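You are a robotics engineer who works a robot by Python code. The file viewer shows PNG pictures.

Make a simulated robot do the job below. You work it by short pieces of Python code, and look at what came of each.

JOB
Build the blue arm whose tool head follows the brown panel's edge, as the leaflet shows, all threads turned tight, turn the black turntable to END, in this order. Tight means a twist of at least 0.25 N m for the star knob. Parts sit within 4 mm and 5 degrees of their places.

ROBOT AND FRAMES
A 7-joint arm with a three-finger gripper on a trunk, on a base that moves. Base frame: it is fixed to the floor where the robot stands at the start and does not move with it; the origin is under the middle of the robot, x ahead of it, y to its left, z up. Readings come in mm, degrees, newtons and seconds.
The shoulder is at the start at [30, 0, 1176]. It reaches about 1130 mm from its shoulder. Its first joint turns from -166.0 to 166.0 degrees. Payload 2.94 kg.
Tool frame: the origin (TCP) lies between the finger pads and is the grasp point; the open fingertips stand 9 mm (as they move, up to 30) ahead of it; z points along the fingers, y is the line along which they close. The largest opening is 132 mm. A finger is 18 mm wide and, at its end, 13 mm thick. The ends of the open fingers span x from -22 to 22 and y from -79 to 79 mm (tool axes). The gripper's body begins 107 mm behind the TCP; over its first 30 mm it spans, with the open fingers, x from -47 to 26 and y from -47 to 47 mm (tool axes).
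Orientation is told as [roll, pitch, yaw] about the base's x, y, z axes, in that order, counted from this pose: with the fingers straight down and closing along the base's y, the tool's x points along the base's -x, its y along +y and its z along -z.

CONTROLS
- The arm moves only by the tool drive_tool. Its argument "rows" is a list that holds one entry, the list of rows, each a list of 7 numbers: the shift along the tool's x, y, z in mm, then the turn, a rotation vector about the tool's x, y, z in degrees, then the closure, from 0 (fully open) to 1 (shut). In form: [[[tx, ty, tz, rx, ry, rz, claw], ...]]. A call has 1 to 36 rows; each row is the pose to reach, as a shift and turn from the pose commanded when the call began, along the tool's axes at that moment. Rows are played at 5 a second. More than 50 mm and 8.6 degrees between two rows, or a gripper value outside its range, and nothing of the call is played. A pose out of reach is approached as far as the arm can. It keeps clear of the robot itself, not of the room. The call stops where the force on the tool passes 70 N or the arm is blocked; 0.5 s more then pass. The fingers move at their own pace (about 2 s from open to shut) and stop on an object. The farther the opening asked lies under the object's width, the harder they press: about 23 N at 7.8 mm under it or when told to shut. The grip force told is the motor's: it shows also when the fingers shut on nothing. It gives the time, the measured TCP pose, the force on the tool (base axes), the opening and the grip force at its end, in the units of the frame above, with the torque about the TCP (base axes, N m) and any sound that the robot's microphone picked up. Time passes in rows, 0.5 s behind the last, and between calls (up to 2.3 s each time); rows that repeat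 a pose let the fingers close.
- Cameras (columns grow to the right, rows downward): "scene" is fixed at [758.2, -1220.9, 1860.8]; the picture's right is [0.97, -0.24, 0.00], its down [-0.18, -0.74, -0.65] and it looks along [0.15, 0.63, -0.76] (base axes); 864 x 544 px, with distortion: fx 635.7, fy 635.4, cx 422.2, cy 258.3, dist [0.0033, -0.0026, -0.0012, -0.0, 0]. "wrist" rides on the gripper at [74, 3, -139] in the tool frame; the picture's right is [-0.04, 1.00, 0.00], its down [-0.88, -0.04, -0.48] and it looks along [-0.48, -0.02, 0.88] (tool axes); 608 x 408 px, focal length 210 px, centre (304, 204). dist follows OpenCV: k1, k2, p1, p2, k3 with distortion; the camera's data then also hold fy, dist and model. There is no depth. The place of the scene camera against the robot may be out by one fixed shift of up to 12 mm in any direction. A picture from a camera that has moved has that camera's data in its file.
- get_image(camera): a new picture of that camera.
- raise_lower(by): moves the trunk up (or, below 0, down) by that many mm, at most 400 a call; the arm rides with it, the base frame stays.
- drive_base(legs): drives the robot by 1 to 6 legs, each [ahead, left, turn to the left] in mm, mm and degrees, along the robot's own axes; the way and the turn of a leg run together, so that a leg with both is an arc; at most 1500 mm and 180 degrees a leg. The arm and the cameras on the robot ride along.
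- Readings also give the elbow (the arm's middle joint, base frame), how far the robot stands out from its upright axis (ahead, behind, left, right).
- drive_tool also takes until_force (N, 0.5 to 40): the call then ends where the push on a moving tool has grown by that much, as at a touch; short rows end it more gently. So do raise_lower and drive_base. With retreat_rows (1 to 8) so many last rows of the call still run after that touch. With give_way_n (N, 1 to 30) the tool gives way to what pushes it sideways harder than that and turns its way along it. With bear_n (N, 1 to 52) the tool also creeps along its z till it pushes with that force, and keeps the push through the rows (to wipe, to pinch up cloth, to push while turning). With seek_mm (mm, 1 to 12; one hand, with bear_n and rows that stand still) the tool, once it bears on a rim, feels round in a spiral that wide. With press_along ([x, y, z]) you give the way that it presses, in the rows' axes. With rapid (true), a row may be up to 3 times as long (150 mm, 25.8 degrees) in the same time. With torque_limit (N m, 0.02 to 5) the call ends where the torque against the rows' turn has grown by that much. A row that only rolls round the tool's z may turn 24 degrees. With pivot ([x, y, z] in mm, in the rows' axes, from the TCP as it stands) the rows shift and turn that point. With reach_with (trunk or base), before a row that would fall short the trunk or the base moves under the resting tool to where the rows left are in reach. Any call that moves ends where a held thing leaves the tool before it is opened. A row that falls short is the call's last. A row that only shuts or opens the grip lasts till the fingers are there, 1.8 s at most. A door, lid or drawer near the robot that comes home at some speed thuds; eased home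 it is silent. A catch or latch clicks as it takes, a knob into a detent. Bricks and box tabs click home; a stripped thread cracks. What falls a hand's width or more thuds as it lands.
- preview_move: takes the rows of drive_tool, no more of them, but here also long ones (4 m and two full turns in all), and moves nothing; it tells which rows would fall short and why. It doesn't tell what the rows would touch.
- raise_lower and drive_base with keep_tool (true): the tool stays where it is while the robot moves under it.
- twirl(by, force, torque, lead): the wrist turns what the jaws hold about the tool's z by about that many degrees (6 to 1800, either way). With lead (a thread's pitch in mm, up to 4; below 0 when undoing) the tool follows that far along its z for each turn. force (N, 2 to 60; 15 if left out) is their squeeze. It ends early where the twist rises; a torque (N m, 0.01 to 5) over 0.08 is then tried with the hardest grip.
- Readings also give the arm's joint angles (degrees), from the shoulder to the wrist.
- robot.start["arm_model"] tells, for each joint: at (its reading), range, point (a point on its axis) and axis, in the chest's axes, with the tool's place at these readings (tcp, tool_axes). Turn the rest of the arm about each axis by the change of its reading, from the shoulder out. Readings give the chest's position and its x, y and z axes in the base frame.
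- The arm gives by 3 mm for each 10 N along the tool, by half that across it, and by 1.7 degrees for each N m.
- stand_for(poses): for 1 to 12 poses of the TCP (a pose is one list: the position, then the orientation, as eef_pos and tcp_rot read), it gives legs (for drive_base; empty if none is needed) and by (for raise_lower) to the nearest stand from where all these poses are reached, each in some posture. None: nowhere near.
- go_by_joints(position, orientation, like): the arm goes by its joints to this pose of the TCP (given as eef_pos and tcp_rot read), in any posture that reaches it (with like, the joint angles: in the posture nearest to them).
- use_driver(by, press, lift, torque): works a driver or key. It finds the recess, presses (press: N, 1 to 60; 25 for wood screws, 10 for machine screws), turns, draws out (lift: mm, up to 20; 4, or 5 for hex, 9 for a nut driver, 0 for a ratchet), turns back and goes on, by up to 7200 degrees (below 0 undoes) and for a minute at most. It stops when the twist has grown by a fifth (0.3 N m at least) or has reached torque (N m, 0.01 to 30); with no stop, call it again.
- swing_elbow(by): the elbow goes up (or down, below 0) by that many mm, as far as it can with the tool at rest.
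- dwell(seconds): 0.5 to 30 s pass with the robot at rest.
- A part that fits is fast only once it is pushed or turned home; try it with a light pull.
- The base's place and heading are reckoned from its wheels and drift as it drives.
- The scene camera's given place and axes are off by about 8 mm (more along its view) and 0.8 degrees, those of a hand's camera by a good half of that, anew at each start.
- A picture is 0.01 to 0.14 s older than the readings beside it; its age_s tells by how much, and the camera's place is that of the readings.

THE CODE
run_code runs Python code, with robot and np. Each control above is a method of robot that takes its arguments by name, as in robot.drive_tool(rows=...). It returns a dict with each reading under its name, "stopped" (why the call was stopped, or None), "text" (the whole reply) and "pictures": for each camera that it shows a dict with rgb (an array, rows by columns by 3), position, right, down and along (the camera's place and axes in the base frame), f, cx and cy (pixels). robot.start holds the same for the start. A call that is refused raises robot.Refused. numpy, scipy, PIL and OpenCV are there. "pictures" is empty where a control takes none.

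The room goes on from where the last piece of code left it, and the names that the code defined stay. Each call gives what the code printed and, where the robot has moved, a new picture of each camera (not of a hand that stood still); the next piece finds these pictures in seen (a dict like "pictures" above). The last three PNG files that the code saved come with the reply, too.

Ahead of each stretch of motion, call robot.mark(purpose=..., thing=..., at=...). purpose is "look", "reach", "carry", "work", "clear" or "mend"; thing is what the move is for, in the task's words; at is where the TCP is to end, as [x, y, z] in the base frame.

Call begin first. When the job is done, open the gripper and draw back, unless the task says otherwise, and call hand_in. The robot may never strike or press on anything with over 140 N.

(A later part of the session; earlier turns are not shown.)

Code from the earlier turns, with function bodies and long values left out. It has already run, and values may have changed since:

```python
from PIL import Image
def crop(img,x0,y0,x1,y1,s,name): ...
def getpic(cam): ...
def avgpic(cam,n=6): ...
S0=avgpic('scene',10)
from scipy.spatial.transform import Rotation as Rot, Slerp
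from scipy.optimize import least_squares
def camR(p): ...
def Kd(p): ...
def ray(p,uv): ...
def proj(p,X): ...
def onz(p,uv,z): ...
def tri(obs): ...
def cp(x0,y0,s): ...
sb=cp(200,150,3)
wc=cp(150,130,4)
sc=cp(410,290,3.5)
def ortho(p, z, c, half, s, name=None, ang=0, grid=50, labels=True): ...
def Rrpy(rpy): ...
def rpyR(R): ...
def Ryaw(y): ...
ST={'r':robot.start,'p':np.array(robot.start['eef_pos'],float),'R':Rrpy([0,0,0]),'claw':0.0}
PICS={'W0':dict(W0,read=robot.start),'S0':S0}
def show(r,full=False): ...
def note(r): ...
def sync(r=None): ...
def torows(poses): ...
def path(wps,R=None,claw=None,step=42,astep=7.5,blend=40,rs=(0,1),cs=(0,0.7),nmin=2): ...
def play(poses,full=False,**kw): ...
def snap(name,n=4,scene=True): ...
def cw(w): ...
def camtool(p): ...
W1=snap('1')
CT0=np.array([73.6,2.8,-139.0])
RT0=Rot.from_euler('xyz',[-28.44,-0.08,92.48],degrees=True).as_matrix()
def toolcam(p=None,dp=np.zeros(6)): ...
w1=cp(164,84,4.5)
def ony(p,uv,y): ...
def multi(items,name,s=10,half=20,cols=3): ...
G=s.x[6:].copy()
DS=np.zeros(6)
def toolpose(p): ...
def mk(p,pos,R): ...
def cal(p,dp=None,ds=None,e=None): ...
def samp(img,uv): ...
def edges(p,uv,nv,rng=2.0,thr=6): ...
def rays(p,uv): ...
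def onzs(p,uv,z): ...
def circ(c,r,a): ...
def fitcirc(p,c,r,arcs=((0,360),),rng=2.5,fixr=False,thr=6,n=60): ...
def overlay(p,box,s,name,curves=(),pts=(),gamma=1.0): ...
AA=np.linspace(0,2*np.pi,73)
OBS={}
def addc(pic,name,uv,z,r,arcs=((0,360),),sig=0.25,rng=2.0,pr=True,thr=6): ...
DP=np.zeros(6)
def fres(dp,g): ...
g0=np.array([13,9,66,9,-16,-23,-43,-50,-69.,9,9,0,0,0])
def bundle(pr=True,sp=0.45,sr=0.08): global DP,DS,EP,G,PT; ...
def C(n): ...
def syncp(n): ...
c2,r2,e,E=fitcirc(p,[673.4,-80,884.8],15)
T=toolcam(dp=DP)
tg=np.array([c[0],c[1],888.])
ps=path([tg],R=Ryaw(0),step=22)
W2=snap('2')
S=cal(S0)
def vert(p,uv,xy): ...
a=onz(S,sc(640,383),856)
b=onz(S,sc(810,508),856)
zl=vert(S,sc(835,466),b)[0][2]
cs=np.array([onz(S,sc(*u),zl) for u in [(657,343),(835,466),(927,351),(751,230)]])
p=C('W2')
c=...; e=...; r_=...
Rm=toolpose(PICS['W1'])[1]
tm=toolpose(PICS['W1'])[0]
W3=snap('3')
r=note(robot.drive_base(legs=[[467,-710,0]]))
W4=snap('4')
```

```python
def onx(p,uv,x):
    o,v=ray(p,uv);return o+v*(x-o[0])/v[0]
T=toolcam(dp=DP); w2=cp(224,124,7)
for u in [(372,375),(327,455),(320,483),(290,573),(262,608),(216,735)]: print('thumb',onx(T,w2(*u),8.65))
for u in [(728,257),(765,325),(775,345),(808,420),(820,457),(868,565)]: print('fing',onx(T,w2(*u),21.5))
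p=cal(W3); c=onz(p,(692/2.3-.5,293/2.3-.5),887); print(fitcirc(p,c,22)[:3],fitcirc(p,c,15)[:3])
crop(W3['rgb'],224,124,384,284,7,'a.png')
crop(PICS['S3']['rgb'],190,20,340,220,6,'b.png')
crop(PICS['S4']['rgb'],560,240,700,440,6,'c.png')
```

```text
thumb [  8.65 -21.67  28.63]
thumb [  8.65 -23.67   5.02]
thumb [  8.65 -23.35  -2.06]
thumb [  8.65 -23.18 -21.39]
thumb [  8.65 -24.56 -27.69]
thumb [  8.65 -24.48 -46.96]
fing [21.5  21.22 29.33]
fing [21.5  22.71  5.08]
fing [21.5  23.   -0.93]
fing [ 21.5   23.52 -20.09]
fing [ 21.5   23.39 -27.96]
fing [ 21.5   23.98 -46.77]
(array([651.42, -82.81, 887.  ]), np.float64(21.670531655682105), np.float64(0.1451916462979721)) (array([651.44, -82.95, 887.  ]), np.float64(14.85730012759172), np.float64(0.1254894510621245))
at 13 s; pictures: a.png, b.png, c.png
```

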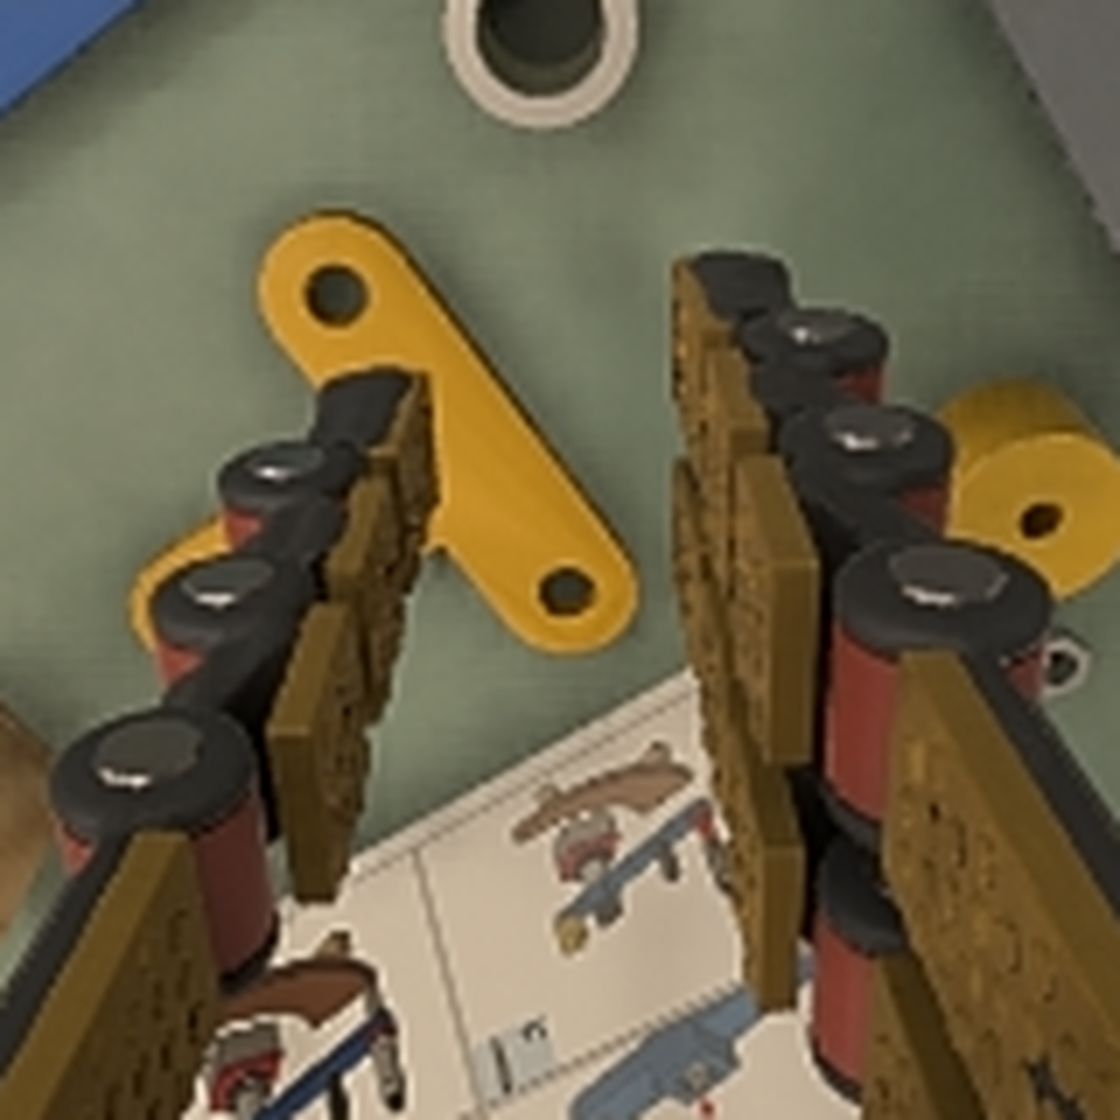

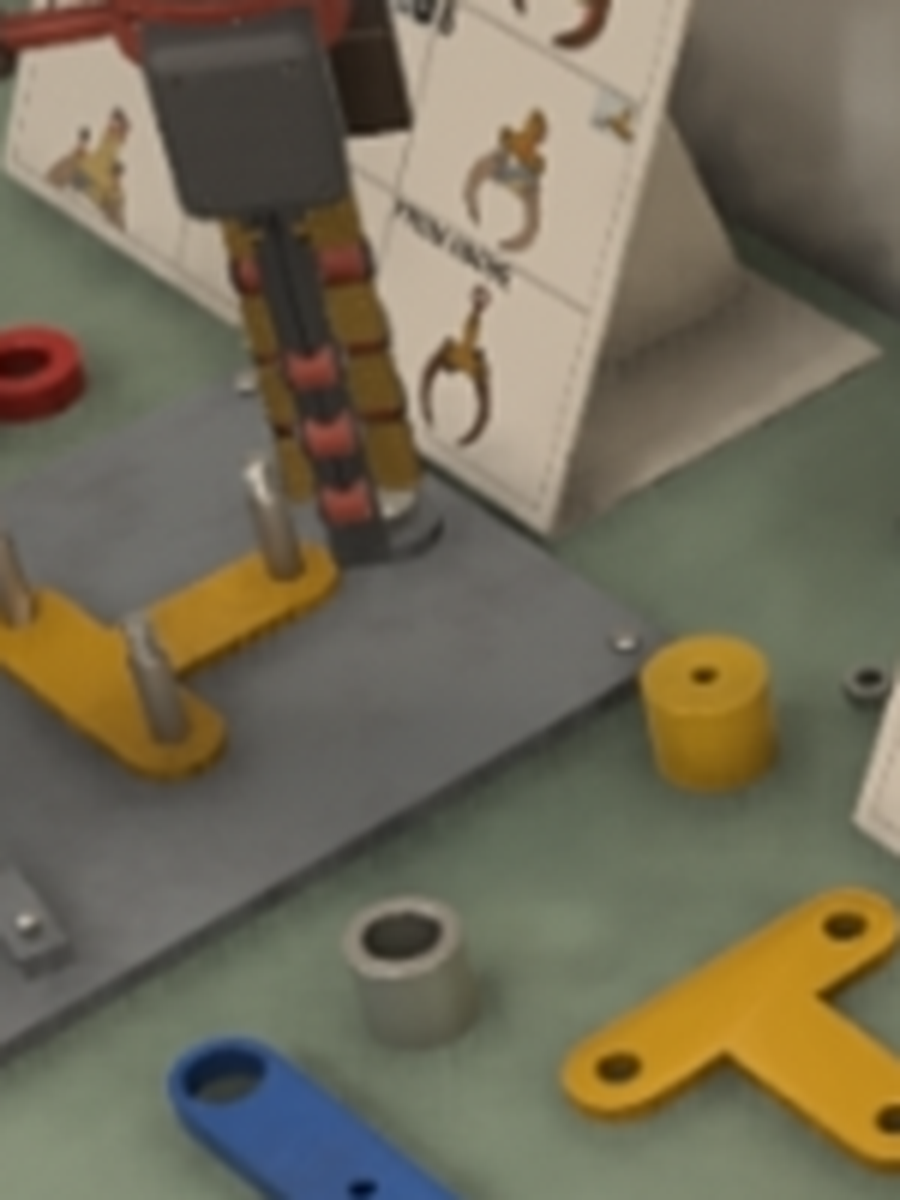

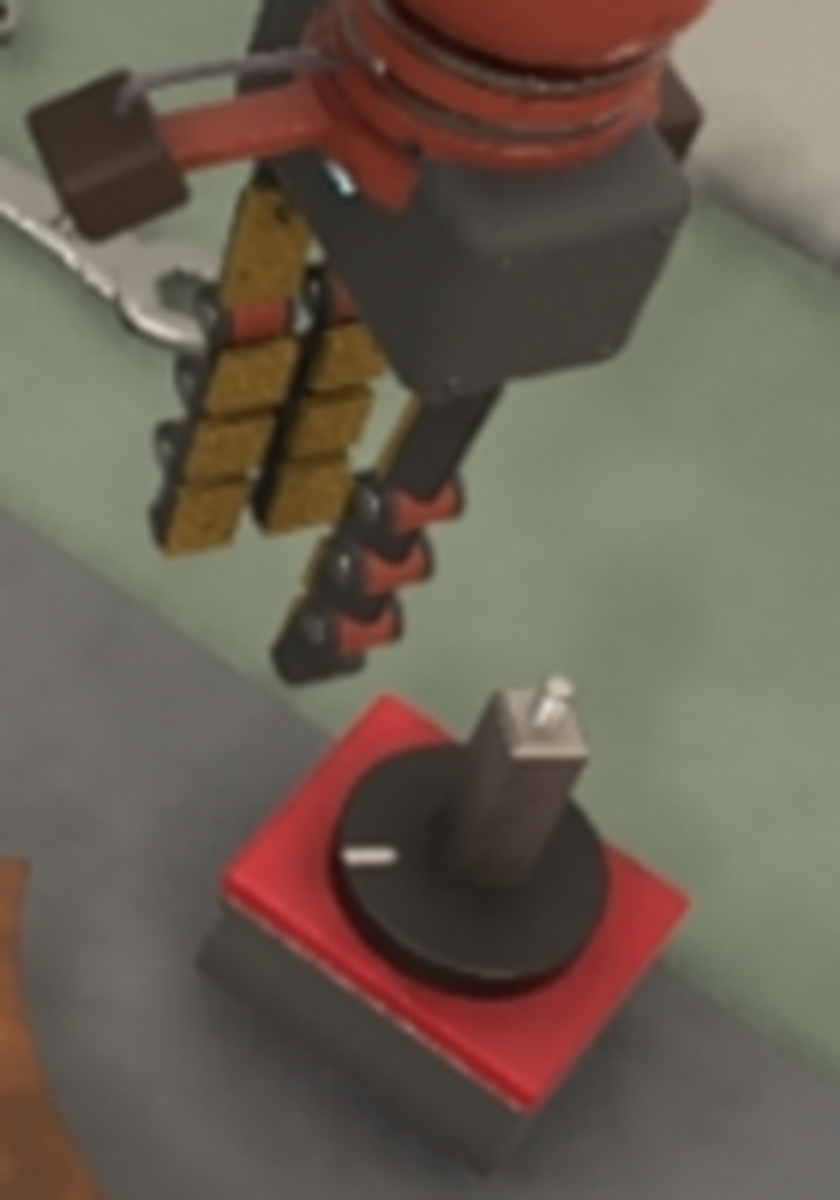

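```python
crop(W4['rgb'],380,0,608,220,5.5,'a.png')
crop(W4['rgb'],100,0,360,250,5,'b.png')
crop(W3['rgb'],0,130,250,408,4.8,'c.png')
```

```text
at 13 s; pictures: a.png, b.png, c.png
```

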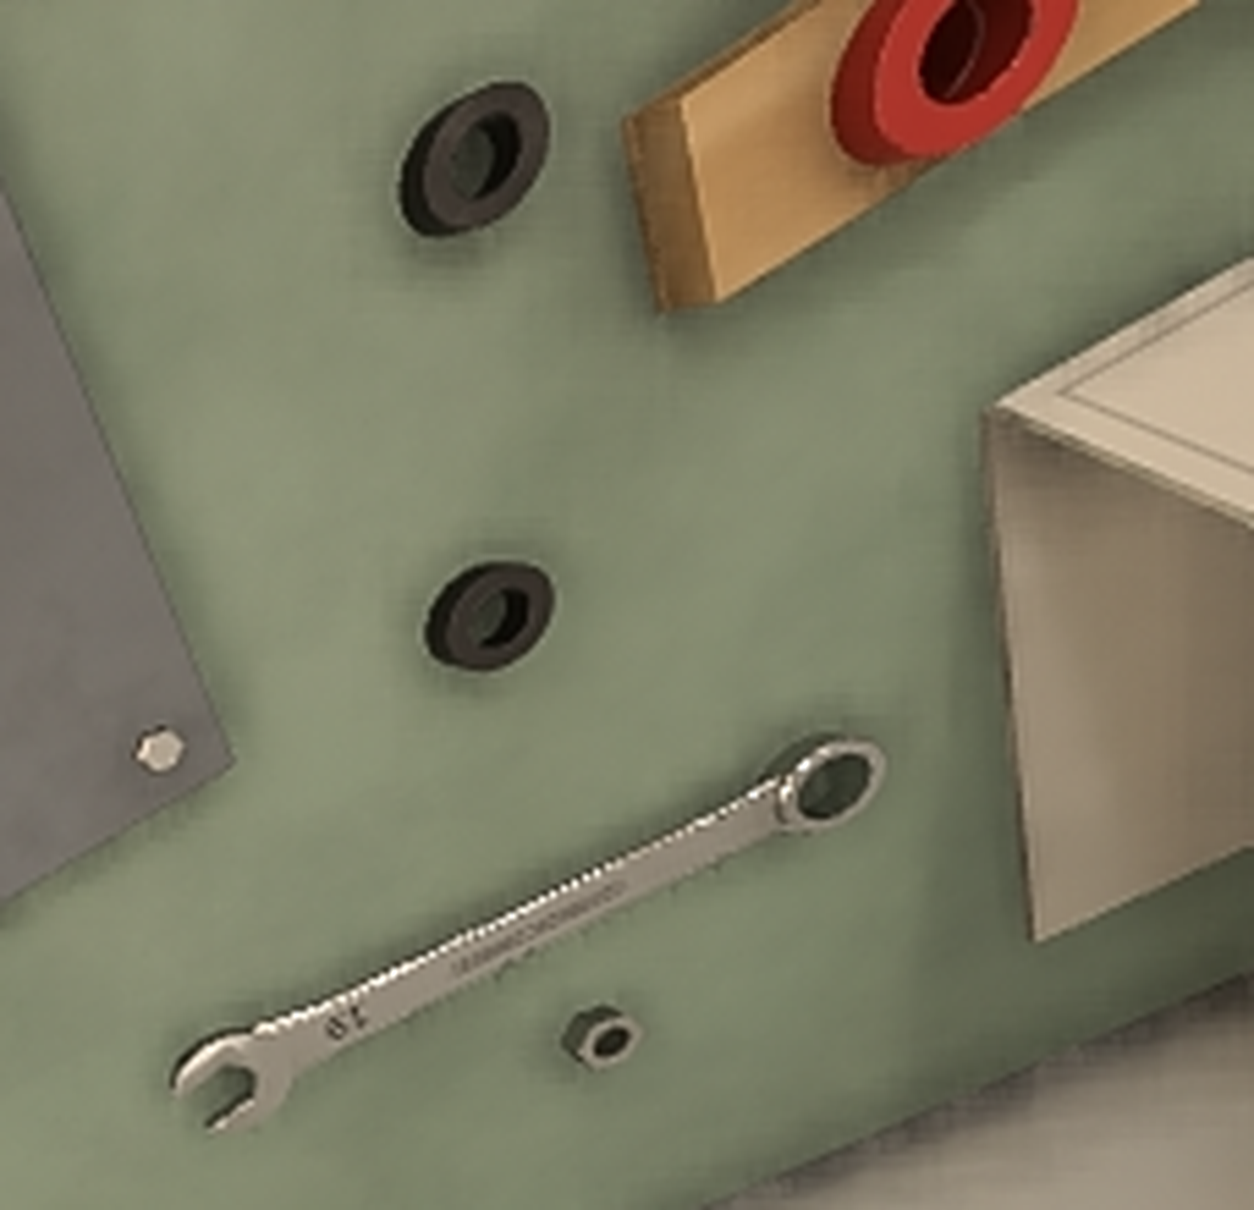

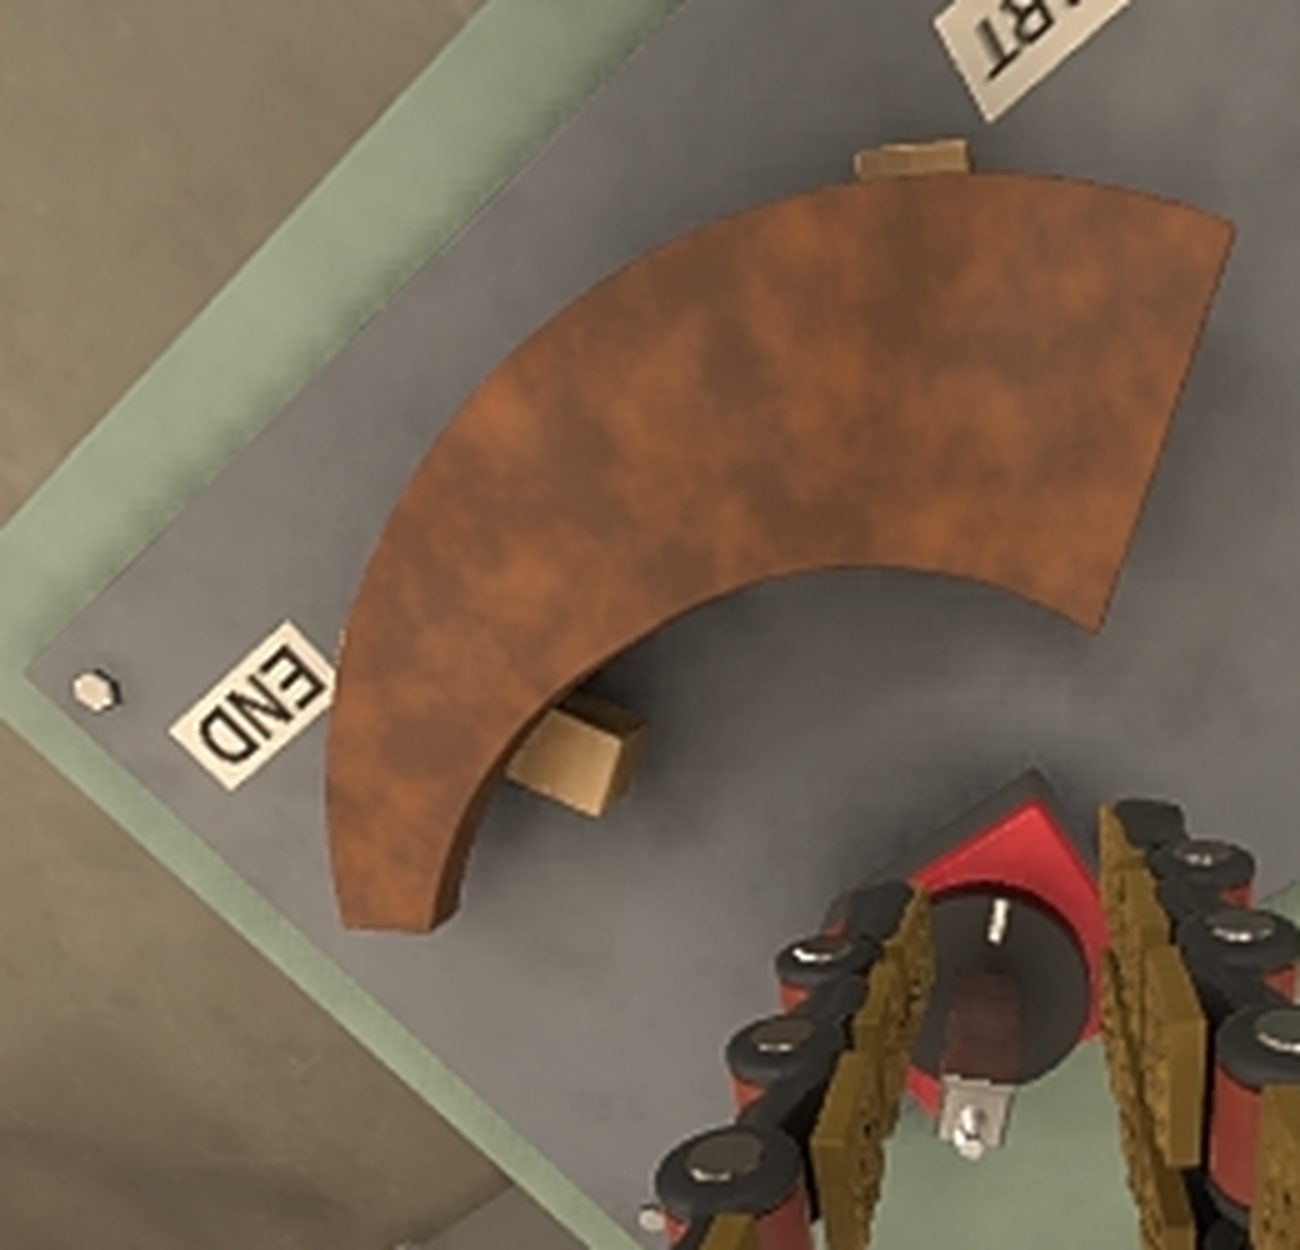

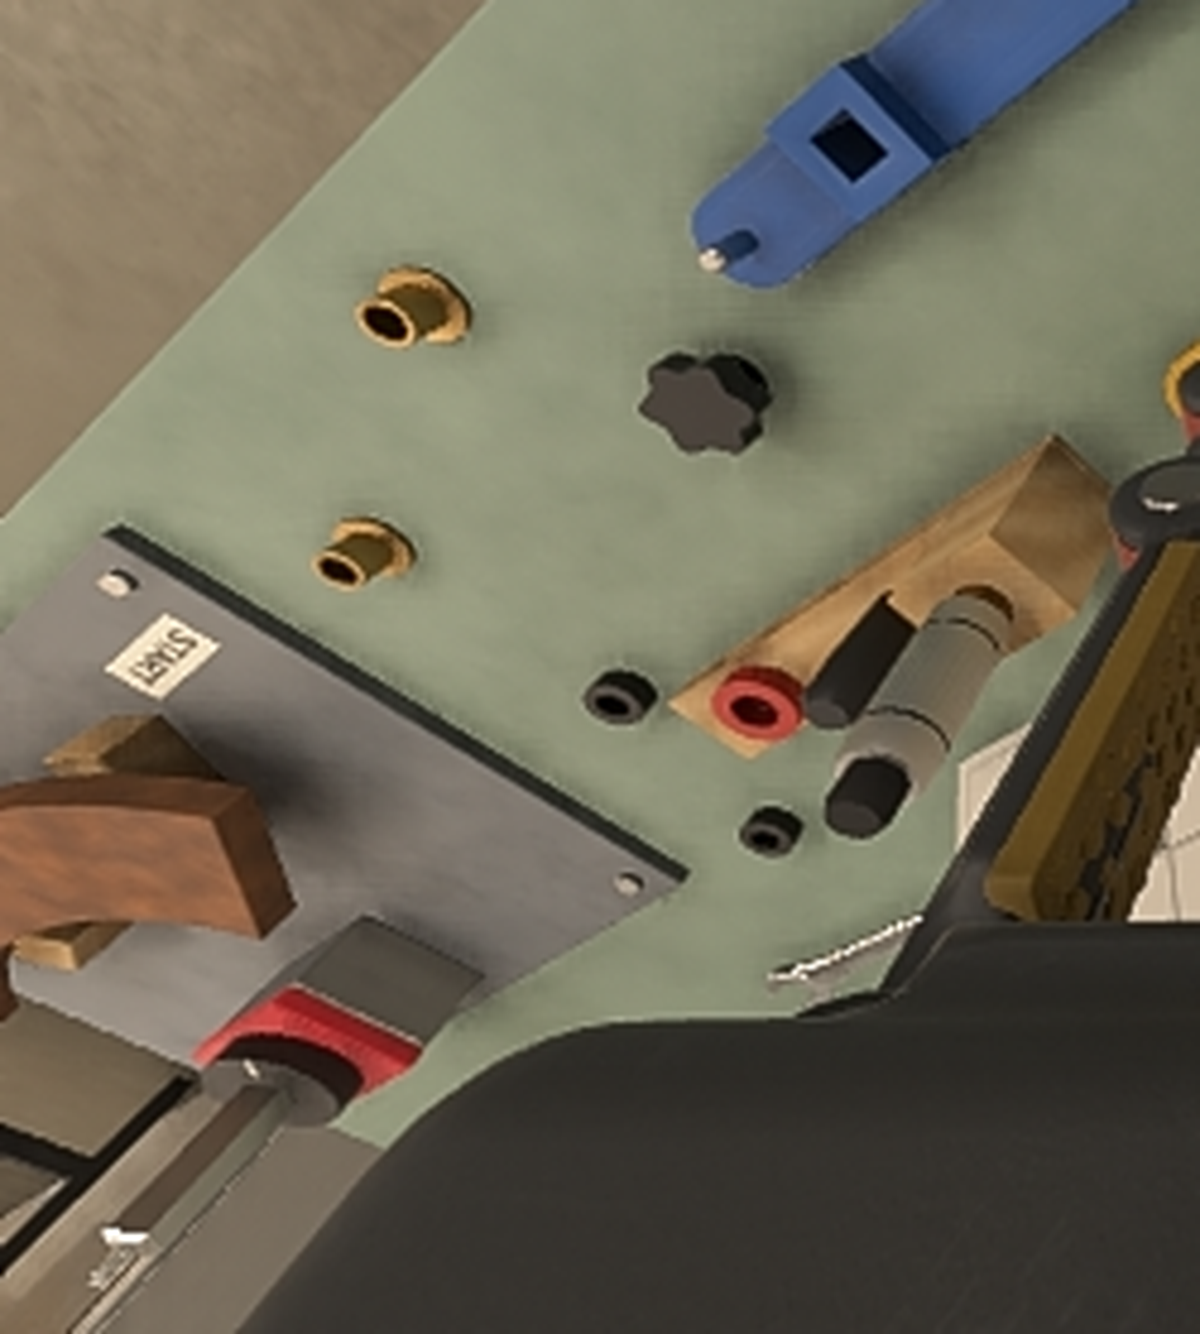

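```python
a4=cp(380,0,5.5);b4=cp(100,0,5);c3=cp(0,130,4.8)
def add(name,sig=0.5,**kw):
    for k,uv in kw.items(): OBS[(k,name)]=(np.array(uv,float),sig)
add('boltFL',S0=sc(461,105),W4=a4(161,751),W3=c3(626,885))
add('boltNL',S0=sc(107,453),W3=c3(113,585))
add('boltFR',S0=sc(1213,632),W4=b4(651,1219))
add('ring1',S0=sb(779,491),W4=a4(484,154),W3=c3(612,703))
add('ring2',S0=sb(923,409),W4=a4(499,616),W3=c3(765,838))
add('wr',S0=sb(937,262),W4=a4(835,784))
add('nut',S0=sb(1074,274),W4=a4(611,1042))
add('pOS',S0=sc(322,309),W4=b4(1237,226),W3=c3(214,818))
add('pIS',S0=sc(541,327),W4=b4(1100,634),W3=c3(259,938))
add('pOE',S0=sc(981,822),W4=b4(343,927))
add('pIE',S0=sc(951,751),W4=b4(430,932))
add('plFL',S0=sc(455,72),W4=a4(235,762),W3=c3(680,882))
add('rk1',S0=sb(752,435),W4=a4(681,94),W3=c3(668,705))
add('rk2',S0=sb(801,397),W4=a4(719,302),W3=c3(749,759))
add('mark',S0=sc(741,324),W4=b4(998,920),W3=c3(252,1068))
add('st1',S0=sc(290,490),W4=b4(990,122),W3=c3(162,700))
add('st2',S0=sc(255,525),W4=b4(934,21),W3=c3(105,667))
add('post',S0=sc(842,246),W4=b4(974,1111))
add('stud',sig=0.8,S0=sc(851,225),W4=b4(967,1141))
add('lfb',S0=sb(963,155),W4=a4(1036,942))
add('sleeve',S0=sb(720,364),W3=c3(753,709))
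add('handle',sig=0.8,S0=sb(611,234),W3=c3(828,709))
add('head',sig=0.8,S0=sb(508,68),W3=c3(853,814))
add('br1',W3=c3(386,322));add('br2',W3=c3(338,571));add('knob',W3=c3(697,409));add('pin',W3=c3(711,260));add('sq',W3=c3(849,146))
for k in ['bigHole','smallhole','T1','T2','weight']:
    addc('W3',k,proj(cal(W3),PT[k])[0],PT[k][2],{'bigHole':16,'smallhole':5.3,'T2':8.3,'T1':8.3,'weight':5.3}[k],rng=2.0)
OLD={'W0','W1','W2','W3'}
for n in OLD: PICS[n]['old']=True
DR=np.zeros(3)
def drift(pos,R,dr):
    Q=Rot.from_euler('z',dr[2],degrees=True).as_matrix(); c=np.array([470,-700,0.])
    return Q@(pos-c)+c+[dr[0],dr[1],0],Q@R
def cal(p,dp=None,ds=None,e=None,dr=None):
    dr=DR if dr is None else dr
    if 'dist' in p:
        ds=DS if ds is None else ds
        return mk(p,*drift(np.array(p['position'])+ds[:3],Rot.from_rotvec(np.radians(ds[3:])).as_matrix()@camR(p),dr))
    dp=DP if dp is None else dp
    t,R=toolpose(p)
    if e is not None: t=t+e[:3]; R=Rot.from_rotvec(np.radians(e[3:])).as_matrix()@R
    if p.get('old'): t,R=drift(t,R,dr)
    return mk(p,t+R@(CT0+dp[:3]),R@Rot.from_rotvec(np.radians(dp[3:6])).as_matrix()@RT0)
def TP(n):
    t,R=toolpose(PICS[n]); e=EP.get(n,np.zeros(6)); return t+e[:3],Rot.from_rotvec(np.radians(e[3:])).as_matrix()@R
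from scipy.sparse import lil_matrix
def bundle(pr=True,sp=0.6,sr=0.15,only=None):
    global DP,DS,PT,G,EP,DR
    names=sorted({n for p,n in OBS}); names=[n for n in names if sum(1 for p,m in OBS if m==n)>=2]
    wp=sorted({p for p,n in OBS if p[0]=='W' and n in names})
    X0=np.array([PT[n] if n in PT else tri([(C(p),OBS[(p,m)][0]) for p,m in OBS if m==n])[0] for n in names])
    by={p:[(names.index(n),)+OBS[(q,n)] for q,n in OBS if q==p and n in names] for p in sorted({p for p,n in OBS if n in names})}
    ng=len(g0); k0=15+ng
    def un(x): return x[:6],x[6:12],x[15:k0],x[k0:k0+6*len(wp)].reshape(-1,6),x[k0+6*len(wp):].reshape(-1,3),x[12:15]
    def f(x,det=False):
        dp,ds,g,e,X,dr=un(x); out=[fres(dp,g),dp[:3]/3,dp[3:]/0.4,ds[:3]/10,ds[3:]/0.6,(e/([sp]*3+[sr]*3)).ravel(),dr/[20,20,2]]
        for p,l in by.items():
            q=cal(PICS[p],dp,ds,e[wp.index(p)] if p in wp else None,dr)
            d=(proj(q,X[[i for i,_,_ in l]])-np.array([u for _,u,_ in l]))
            if det and (only is None or p in only): print(p,{names[i]:tuple(np.round(dd,1).tolist()) for (i,_,_),dd in zip(l,d) if np.abs(dd).max()>0.45 or only})
            out.append((d/np.array([s for _,_,s in l])[:,None]).ravel())
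        return np.concatenate(out)
    s=least_squares(f,np.r_[DP,DS,DR,G,np.concatenate([EP.get(p,np.zeros(6)) for p in wp]),X0.ravel()],loss='soft_l1',f_scale=2,max_nfev=15)
    DP,DS,G,e,X,DR=[a.copy() for a in un(s.x)]; PT=dict(zip(names,X)); EP=dict(zip(wp,e))
    sd=np.sqrt(np.diag(np.linalg.inv(s.jac.T@s.jac)))
    print('DP',DP,sd[:6]);print('DS',DS,'DR',DR,sd[12:15])
    f(s.x,True); print({k:v for k,v in EP.items() if only is None or k in only})
    for n,x,d in zip(names,X,un(sd)[4]):
        if pr is True or n in pr: print(n,x,d)
bundle()
p=C('W3'); c=onz(p,(692/2.3-.5,293/2.3-.5),PT['spacer'][2]); SP=fitcirc(p,c,22)[0]; print(SP)
print(PICS['S4']['position'])
```

```text
W3 bigHole [ 579.5  -116.21  863.84] r 15.71 e 0.15 n 60 shift [-0.24 -0.39]
W3 smallhole [ 624.73 -188.13  862.84] r 5.35 e 0.03 n 60 shift [-0.21 -0.63]
W3 T1 [ 720.8  -141.26  857.36] r 8.57 e 0.20 n 60 shift [-0.13 -0.6 ]
W3 T2 [813.86 -83.44 857.07] r 8.31 e 0.21 n 60 shift [-0.41 -0.81]
W3 weight [780.19  43.48 887.32] r 5.21 e 0.20 n 60 shift [-0.67 -0.78]
DP [-1.63  1.96  0.58  0.21  0.09 -0.33] [0.59 0.35 1.1  0.1  0.14 0.09]
DS [ -1.13  12.5  -16.45   0.26   0.13  -0.23] DR [1.77 0.1  0.42] [2.53 3.41 0.21]
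S0 {'ring2': (-0.5, -0.0), 'nut': (0.9, 1.3), 'plFL': (-0.8, -0.4), 'rk1': (-0.6, 0.8), 'rk2': (-0.2, -0.9)}
W0 {'bigHole': (-0.6, 1.2), 'knob': (-0.4, 0.7)}
W1 {}
W2 {}
W3 {'st1': (-0.3, -0.7)}
W4 {'wr': (0.0, -0.5), 'nut': (0.8, -0.2), 'pIS': (-0.5, -0.2), 'plFL': (-0.6, 0.2), 'rk1': (0.5, 0.7), 'stud': (0.2, 0.5)}
{'W0': array([ 0.24,  0.14, -0.1 , -0.01, -0.01,  0.  ]), 'W1': array([-0.85, -0.04,  0.36,  0.04,  0.05, -0.02]), 'W2': array([ 0.74, -0.55, -0.75, -0.1 ,  0.11,  0.02]), 'W3': array([-0.17,  0.39,  0.6 , -0.01, -0.1 ,  0.02]), 'W4': array([ 0.04, -0.18, -0.11,  0.04, -0.07, -0.01])}
T1 [ 719.24 -139.26  858.04] [2.82 2.84 1.62]
T2 [812.18 -80.55 858.01] [2.84 2.78 1.67]
T3 [ 816.   -190.27  857.94] [2.52 2.68 1.78]
bigHole [ 577.7  -115.07  864.65] [3.06 3.16 1.92]
bolt [462.22 -75.85 863.31] [3.47 3.63 2.89]
boltFL [1138.7  -585.83  862.64] [1.36 1.36 2.17]
boltFR [1367.03 -939.27  861.01] [2.42 1.64 3.28]
boltNL [ 903.42 -736.66  862.06] [1.57 1.46 2.1 ]
br1 [ 766.31 -520.9   867.9 ] [2.02 2.15 1.87]
br2 [ 894.   -614.44  867.94] [1.68 1.69 1.96]
handle [ 925.41 -355.45  930.53] [2.3  2.35 2.09]
head [ 876.42 -280.09 1020.63] [2.49 2.5  1.76]
knob [ 807.65 -404.42  873.38] [2.13 2.23 1.75]
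lfb [1207.33 -275.55  862.54] [2.92 7.04 6.25]
mark [1195.71 -775.29  929.21] [1.32 1.02 2.12]
nut [1223.65 -440.84  901.56] [ 8.26 16.04 17.26]
pIE [1205.5  -970.94  905.27] [1.59 1.45 2.48]
pIS [1113.35 -743.5   907.15] [1.17 1.05 2.12]
pOE [ 1203.06 -1000.06   905.52] [1.6  1.54 2.44]
pOS [1016.11 -709.31  905.79] [1.16 1.05 1.97]
pin [ 737.23 -363.41  884.35] [2.31 2.48 1.66]
plFL [1144.23 -559.66  857.29] [1.44 1.46 2.19]
post [1224.44 -781.15  995.22] [1.78 0.97 2.66]
ring1 [ 993.2  -533.32  859.29] [1.45 1.52 1.98]
ring2 [1102.49 -491.64  859.75] [1.47 1.62 2.08]
rk1 [ 985.   -494.24  868.67] [1.55 1.67 1.94]
rk2 [1026.43 -467.47  868.15] [1.5  1.71 1.96]
sleeve [ 978.66 -439.64  879.79] [1.83 1.86 1.96]
smallhole [ 623.57 -186.6   863.5 ] [2.83 2.95 1.48]
spacer [668.89 -78.38 887.59] [3.05 3.02 1.59]
sq [ 696.34 -299.94  879.08] [2.51 2.68 1.68]
st1 [ 983.82 -772.52  856.6 ] [1.31 1.12 2.22]
st2 [ 962.08 -786.65  857.24] [1.35 1.14 2.18]
stud [1222.39 -781.94 1013.43] [2.3  1.18 3.37]
weight [777.41  46.24 887.98] [3.26 3.13 1.7 ]
wr [1150.29 -380.37  872.48] [2.35 6.04 6.2 ]
[649.35 -81.19 887.59]
[  758.2 -1220.9  1860.8]
at 13 s; pictures: none, as the robot has not moved
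```

```python
for k in [k for k in OBS if k[1] in('nut','wr','lfb')]: del OBS[k]
class Stop(Exception): pass
def play(poses,full=False,ok=False,**kw):
    for i in range(0,len(poses),36):
        ch=poses[i:i+36]
        r=note(robot.drive_tool(rows=[torows(ch)],**kw))
        ST['p'],ST['R'],ST['claw']=np.array(ch[-1][0],float),ch[-1][1],ch[-1][2]
        show(r,full)
        if not full:
            ex=[l for l in r['text'].split('\n') if not l.startswith(('time','eef_pos','tcp_rot','ft_force','wrist_torque','grip_width','gripper_force','joint','elbow','trunk','robot x','stands','chest'))]
            if ex: print('   ',' | '.join(ex))
        if r['stopped'] or any(k in kw for k in('bear_n','give_way_n')):
            sync(r)
        if r['stopped']:
            if not ok: raise Stop(r['stopped'])
            break
    return r
def syncp(n):
    t,R=TP(n); r=PICS[n]['read']
    ST['p']=t.copy() if n in EP else (t+np.array(r['eef_pos']))/2
    ST['R']=R.copy(); print('at',ST['p'],rpyR(R))
syncp('W4')
robot.mark(purpose='mend',thing='grey spacer',at=[649,-81,896])
r=play(path([[700,-160,1097],[649,-81,1020],[649,-81,950]],R=Ryaw(60),claw=cw(66),blend=70,step=47,rs=(0,0.9)))
W5=snap('5')
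p=C('W5'); print(TP('W5')[0],rpyR(TP('W5')[1]))
print(fitcirc(p,SP,22,rng=4)[:3])
overlay(p,(0,0,608,408),2.3,'a.png',[circ(SP,22,AA)],[proj(p,[PT[k] for k in ['T1','T2','T3','weight','bigHole','smallhole','bolt']])])
```

```text
at [1138.77 -767.38 1098.27] [0.22 0.01 0.99]
t 18.1 pos [647.4, -80.1, 949.1] rot [0.1, 0.0, 59.7] F [1.0, -0.4, 0.0] T [0.0, -0.04, -0.01] w 66.7 gf 0.0 J [-74.9, 26.9, 26.3, 80.5, 0.0, 46.0, 16.3] stopped None
[648.69 -80.51 948.77] [ 0.09  0.02 59.83]
(array([645.14, -81.62, 887.59]), np.float64(21.259833784635678), np.float64(0.17362274410144707))
at 18 s; pictures: scene, wrist, a.png
```

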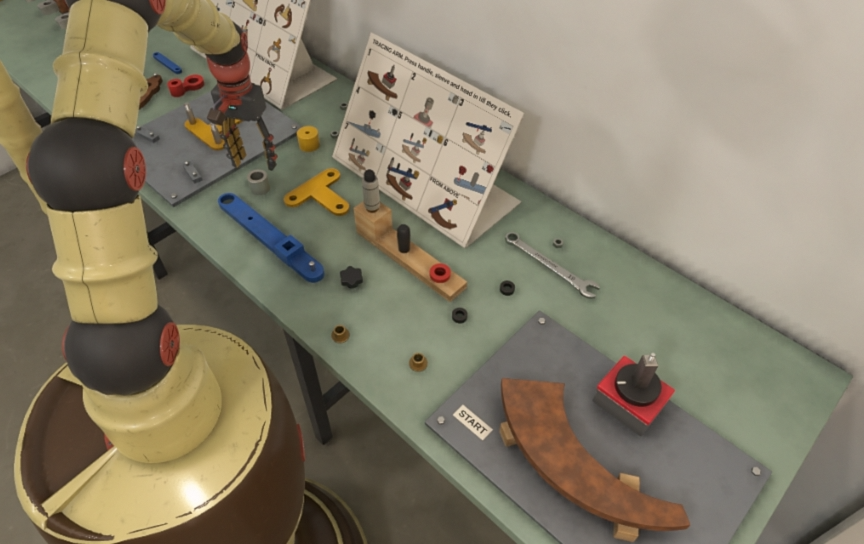

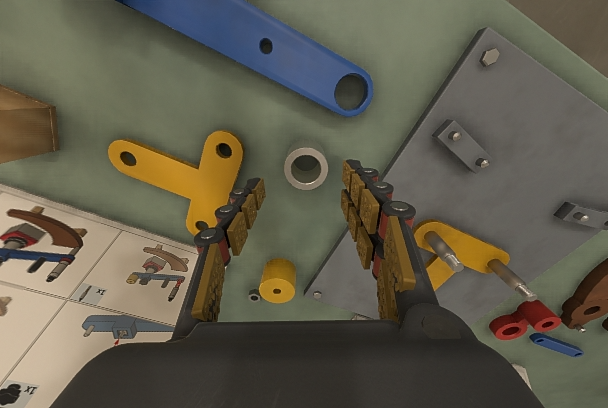

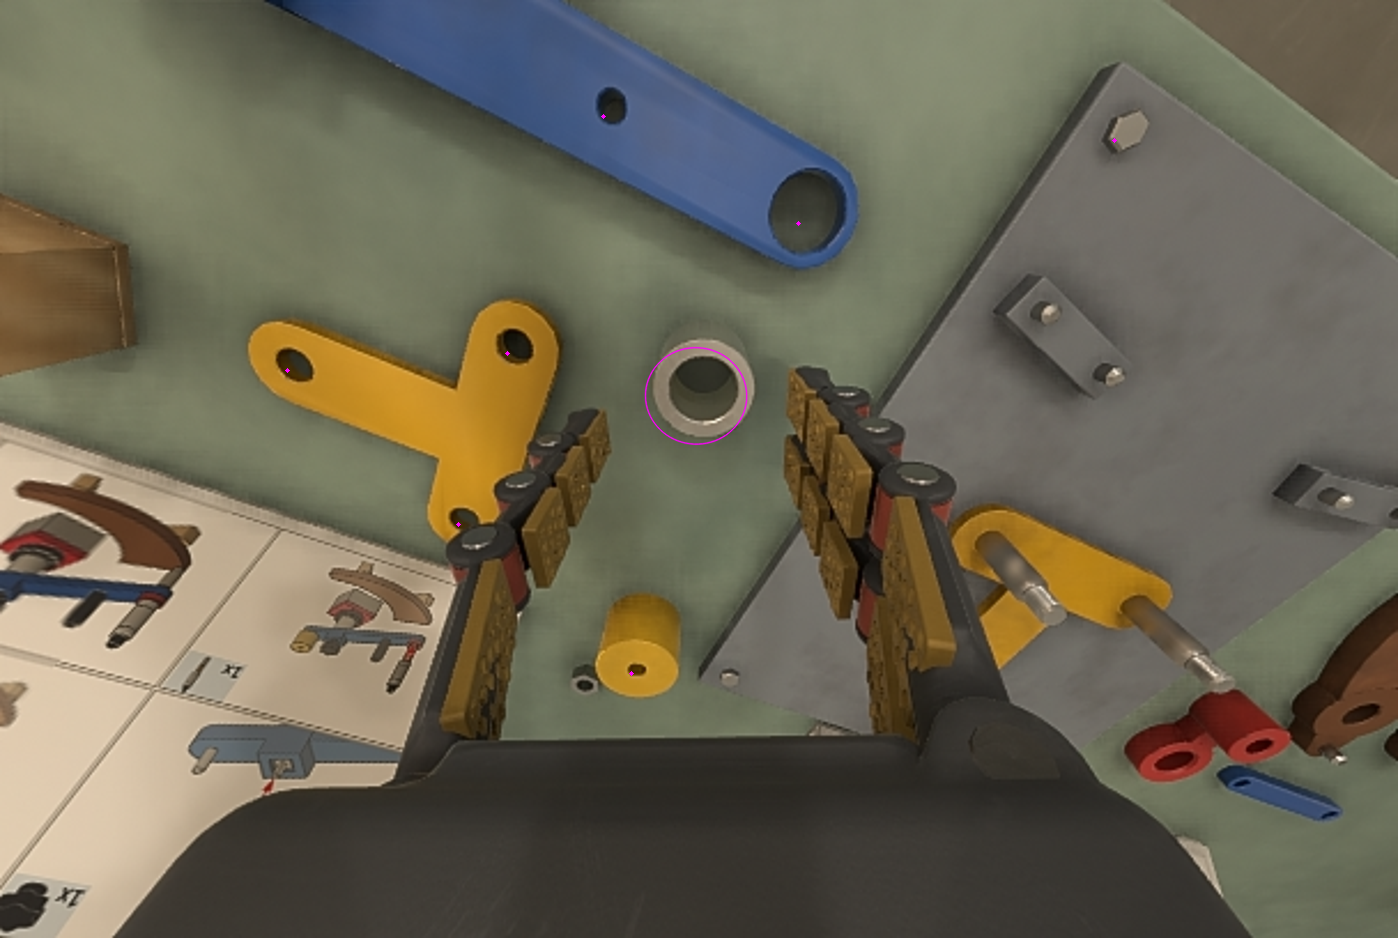

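```python
f23=cp(0,0,2.3)
RAD={'bigHole':16,'smallhole':5.3,'T2':8.3,'T1':8.3,'T3':8.3,'weight':5.3}
for k,uv in {'bigHole':(807,212),'smallhole':(611,106),'T1':(515,346),'T3':(294,365),'weight':(637,669)}.items():
    addc('W5',k,f23(*uv),PT[k][2],RAD[k])
add('bolt',W5=f23(1128,131))
addc('W5','spacer2',f23(703,389),887,15); addc('W3','spacer2',f23(692,293),887,15); addc('S5','spacer2',proj(C('S5'),SP)[0],887.6,15)
bundle(pr=['spacer2','post','T1','sq','bigHole','smallhole'],only=['W5'])
p=C('W5')
for z in (884,886,888): print(fitcirc(p,onz(p,f23(703,389),z),22)[:3],fitcirc(p,onz(p,f23(703,389),z),15)[:3])
im=Image.fromarray(W5['rgb'].astype(np.uint8)).crop((0,185,210,408)).resize((1260,1338),Image.LANCZOS).rotate(180); im.save('a.png')
```

```text
W5 bigHole [ 572.93 -116.62  864.65] r 15.66 e 0.18 n 60 shift [0.29 0.49]
W5 smallhole [ 619.04 -187.54  863.5 ] r 5.72 e 0.09 n 60 shift [0.31 0.16]
W5 T1 [ 714.27 -139.56  858.04] r 8.49 e 0.11 n 60 shift [0.03 0.45]
W5 T3 [ 810.9  -189.87  857.94] r 8.36 e 0.10 n 60 shift [0.44 0.29]
W5 weight [772.42  45.62 887.98] r 5.43 e 0.17 n 60 shift [0.03 0.5 ]
W5 spacer2 [644.47 -82.16 887.  ] r 14.87 e 0.10 n 60 shift [0.4  0.36]
W3 spacer2 [649.17 -81.66 887.  ] r 14.86 e 0.14 n 60 shift [0.36 0.85]
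S5 spacer2 [649.21 -80.82 887.6 ] r 14.34 e 0.23 n 60 shift [-0.08 -0.1 ]
DP [-1.77  1.96  0.42  0.22  0.15 -0.35] [0.57 0.31 1.09 0.09 0.13 0.08]
DS [  0.68   8.8  -18.43   0.4    0.13  -0.14] DR [-0.11 -1.59  0.69] [1.4  0.99 0.12]
W5 {'bigHole': (0.0, 0.1), 'smallhole': (-0.0, -0.0), 'T1': (-0.1, -0.1), 'T3': (-0.0, -0.0), 'weight': (0.2, 0.0), 'bolt': (-0.1, -0.2), 'spacer2': (0.0, 0.0)}
{'W5': array([ 0.06,  0.08,  0.02, -0.04, -0.05,  0.07])}
T1 [ 714.85 -139.63  857.54] [0.76 0.77 1.45]
bigHole [ 572.94 -116.59  863.54] [0.7  0.79 1.66]
post [1223.18 -781.09  996.25] [1.73 0.94 2.54]
smallhole [ 619.35 -187.81  863.16] [0.67 0.76 1.38]
spacer2 [644.49 -82.32 887.69] [0.71 0.82 1.56]
sq [ 692.88 -301.02  878.58] [0.88 1.01 1.56]
(array([645.35, -81.04, 884.  ]), np.float64(22.278444048610908), np.float64(0.10749523971248642)) (array([645.13, -81.3 , 884.  ]), np.float64(15.099840752728559), np.float64(0.10407615629966926))
(array([645.  , -81.62, 886.  ]), np.float64(22.052004430417398), np.float64(0.10810733253947902)) (array([644.78, -81.89, 886.  ]), np.float64(14.94997737620081), np.float64(0.10202686428063235))
(array([644.64, -82.2 , 888.  ]), np.float64(21.836982529795375), np.float64(0.10348344481797866)) (array([644.42, -82.46, 888.  ]), np.float64(14.801912883115598), np.float64(0.10224478060519449))
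at 18 s; pictures: a.png
```

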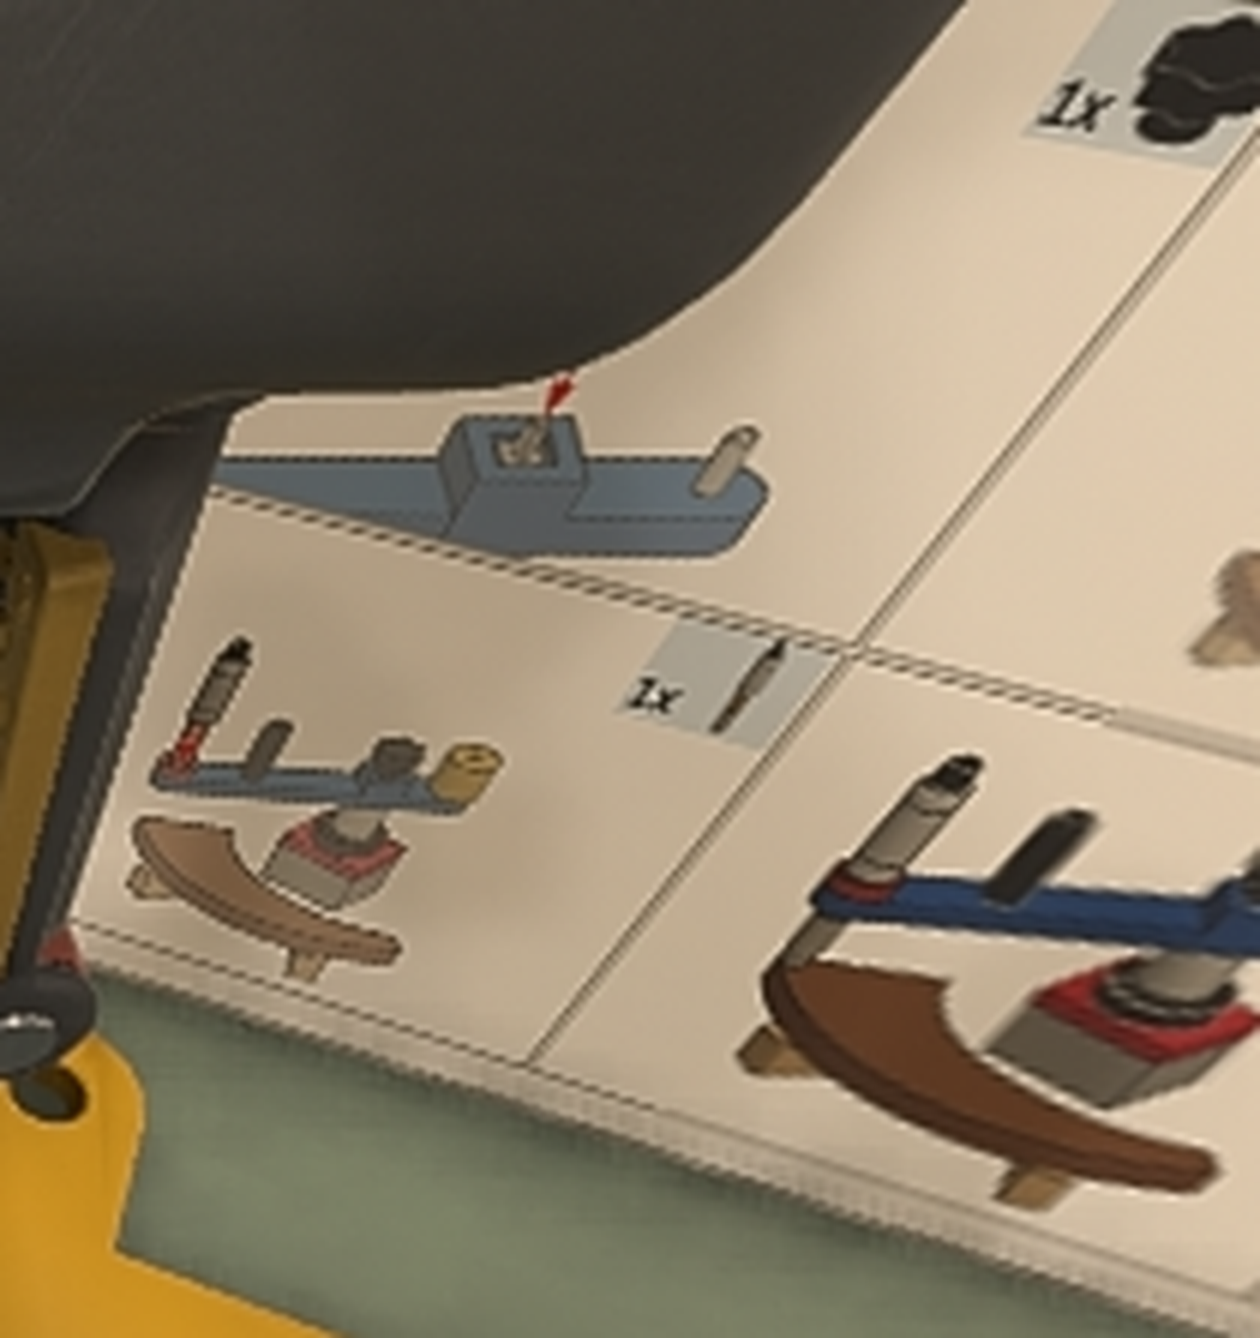

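```python
syncp('W5')
tg=np.array([644.7,-81.7,894.])
r=play(path([tg],R=Ryaw(60),step=22)+[(tg,Ryaw(60),1.0)])
W6=snap('6')
def inhand(n,z,r,c=(0,0),**kw):
    T=toolcam(PICS[n],DP); return fitcirc(T,[c[0],c[1],z],r,**kw)[:3]
print(inhand('W6',7.5,22,arcs=((-50,50),(130,230))),inhand('W6',7.5,15))
robot.mark(purpose='carry',thing='grey spacer',at=[1223,-781,972])
r=play(path([tg+[0,0,25]],step=12))
W7=snap('7')
print(inhand('W7',7.5,22,arcs=((-50,50),(130,230))),inhand('W7',7.5,15))
Image.fromarray(np.hstack([overlay(p,(244,134,364,254),6,None) for p in (W6,W7)])).save('a.png')
```

```text
at [648.75 -80.42 948.79] [ 0.03  0.03 59.91]
t 20.9 pos [645.3, -82.1, 894.5] rot [0.0, 0.0, 60.3] F [0.3, -0.7, 1.7] T [-0.07, -0.04, -0.02] w 43.4 gf 22.4 J [-75.1, 30.4, 28.5, 79.7, 0.1, 41.1, 15.9] stopped None
(array([-0.48, -0.01,  7.5 ]), np.float64(22.103122951120366), np.float64(0.08828185588712145)) (array([-0.3, -0. ,  7.5]), np.float64(15.00047651204215), np.float64(0.1134308099432424))
t 22.1 pos [644.3, -83.7, 918.2] rot [0.2, 0.0, 60.3] F [0.3, -0.1, -0.6] T [0.03, 0.01, 0.0] w 43.4 gf 23.0 J [-75.1, 28.4, 27.7, 80.5, 0.2, 43.0, 15.9] stopped None
(array([-0.43, -0.04,  7.5 ]), np.float64(22.061592285764487), np.float64(0.10574814549638667)) (array([-0.2 ,  0.05,  7.5 ]), np.float64(15.098988723602572), np.float64(0.14501003707610582))
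at 22 s; pictures: scene, wrist, a.png
```

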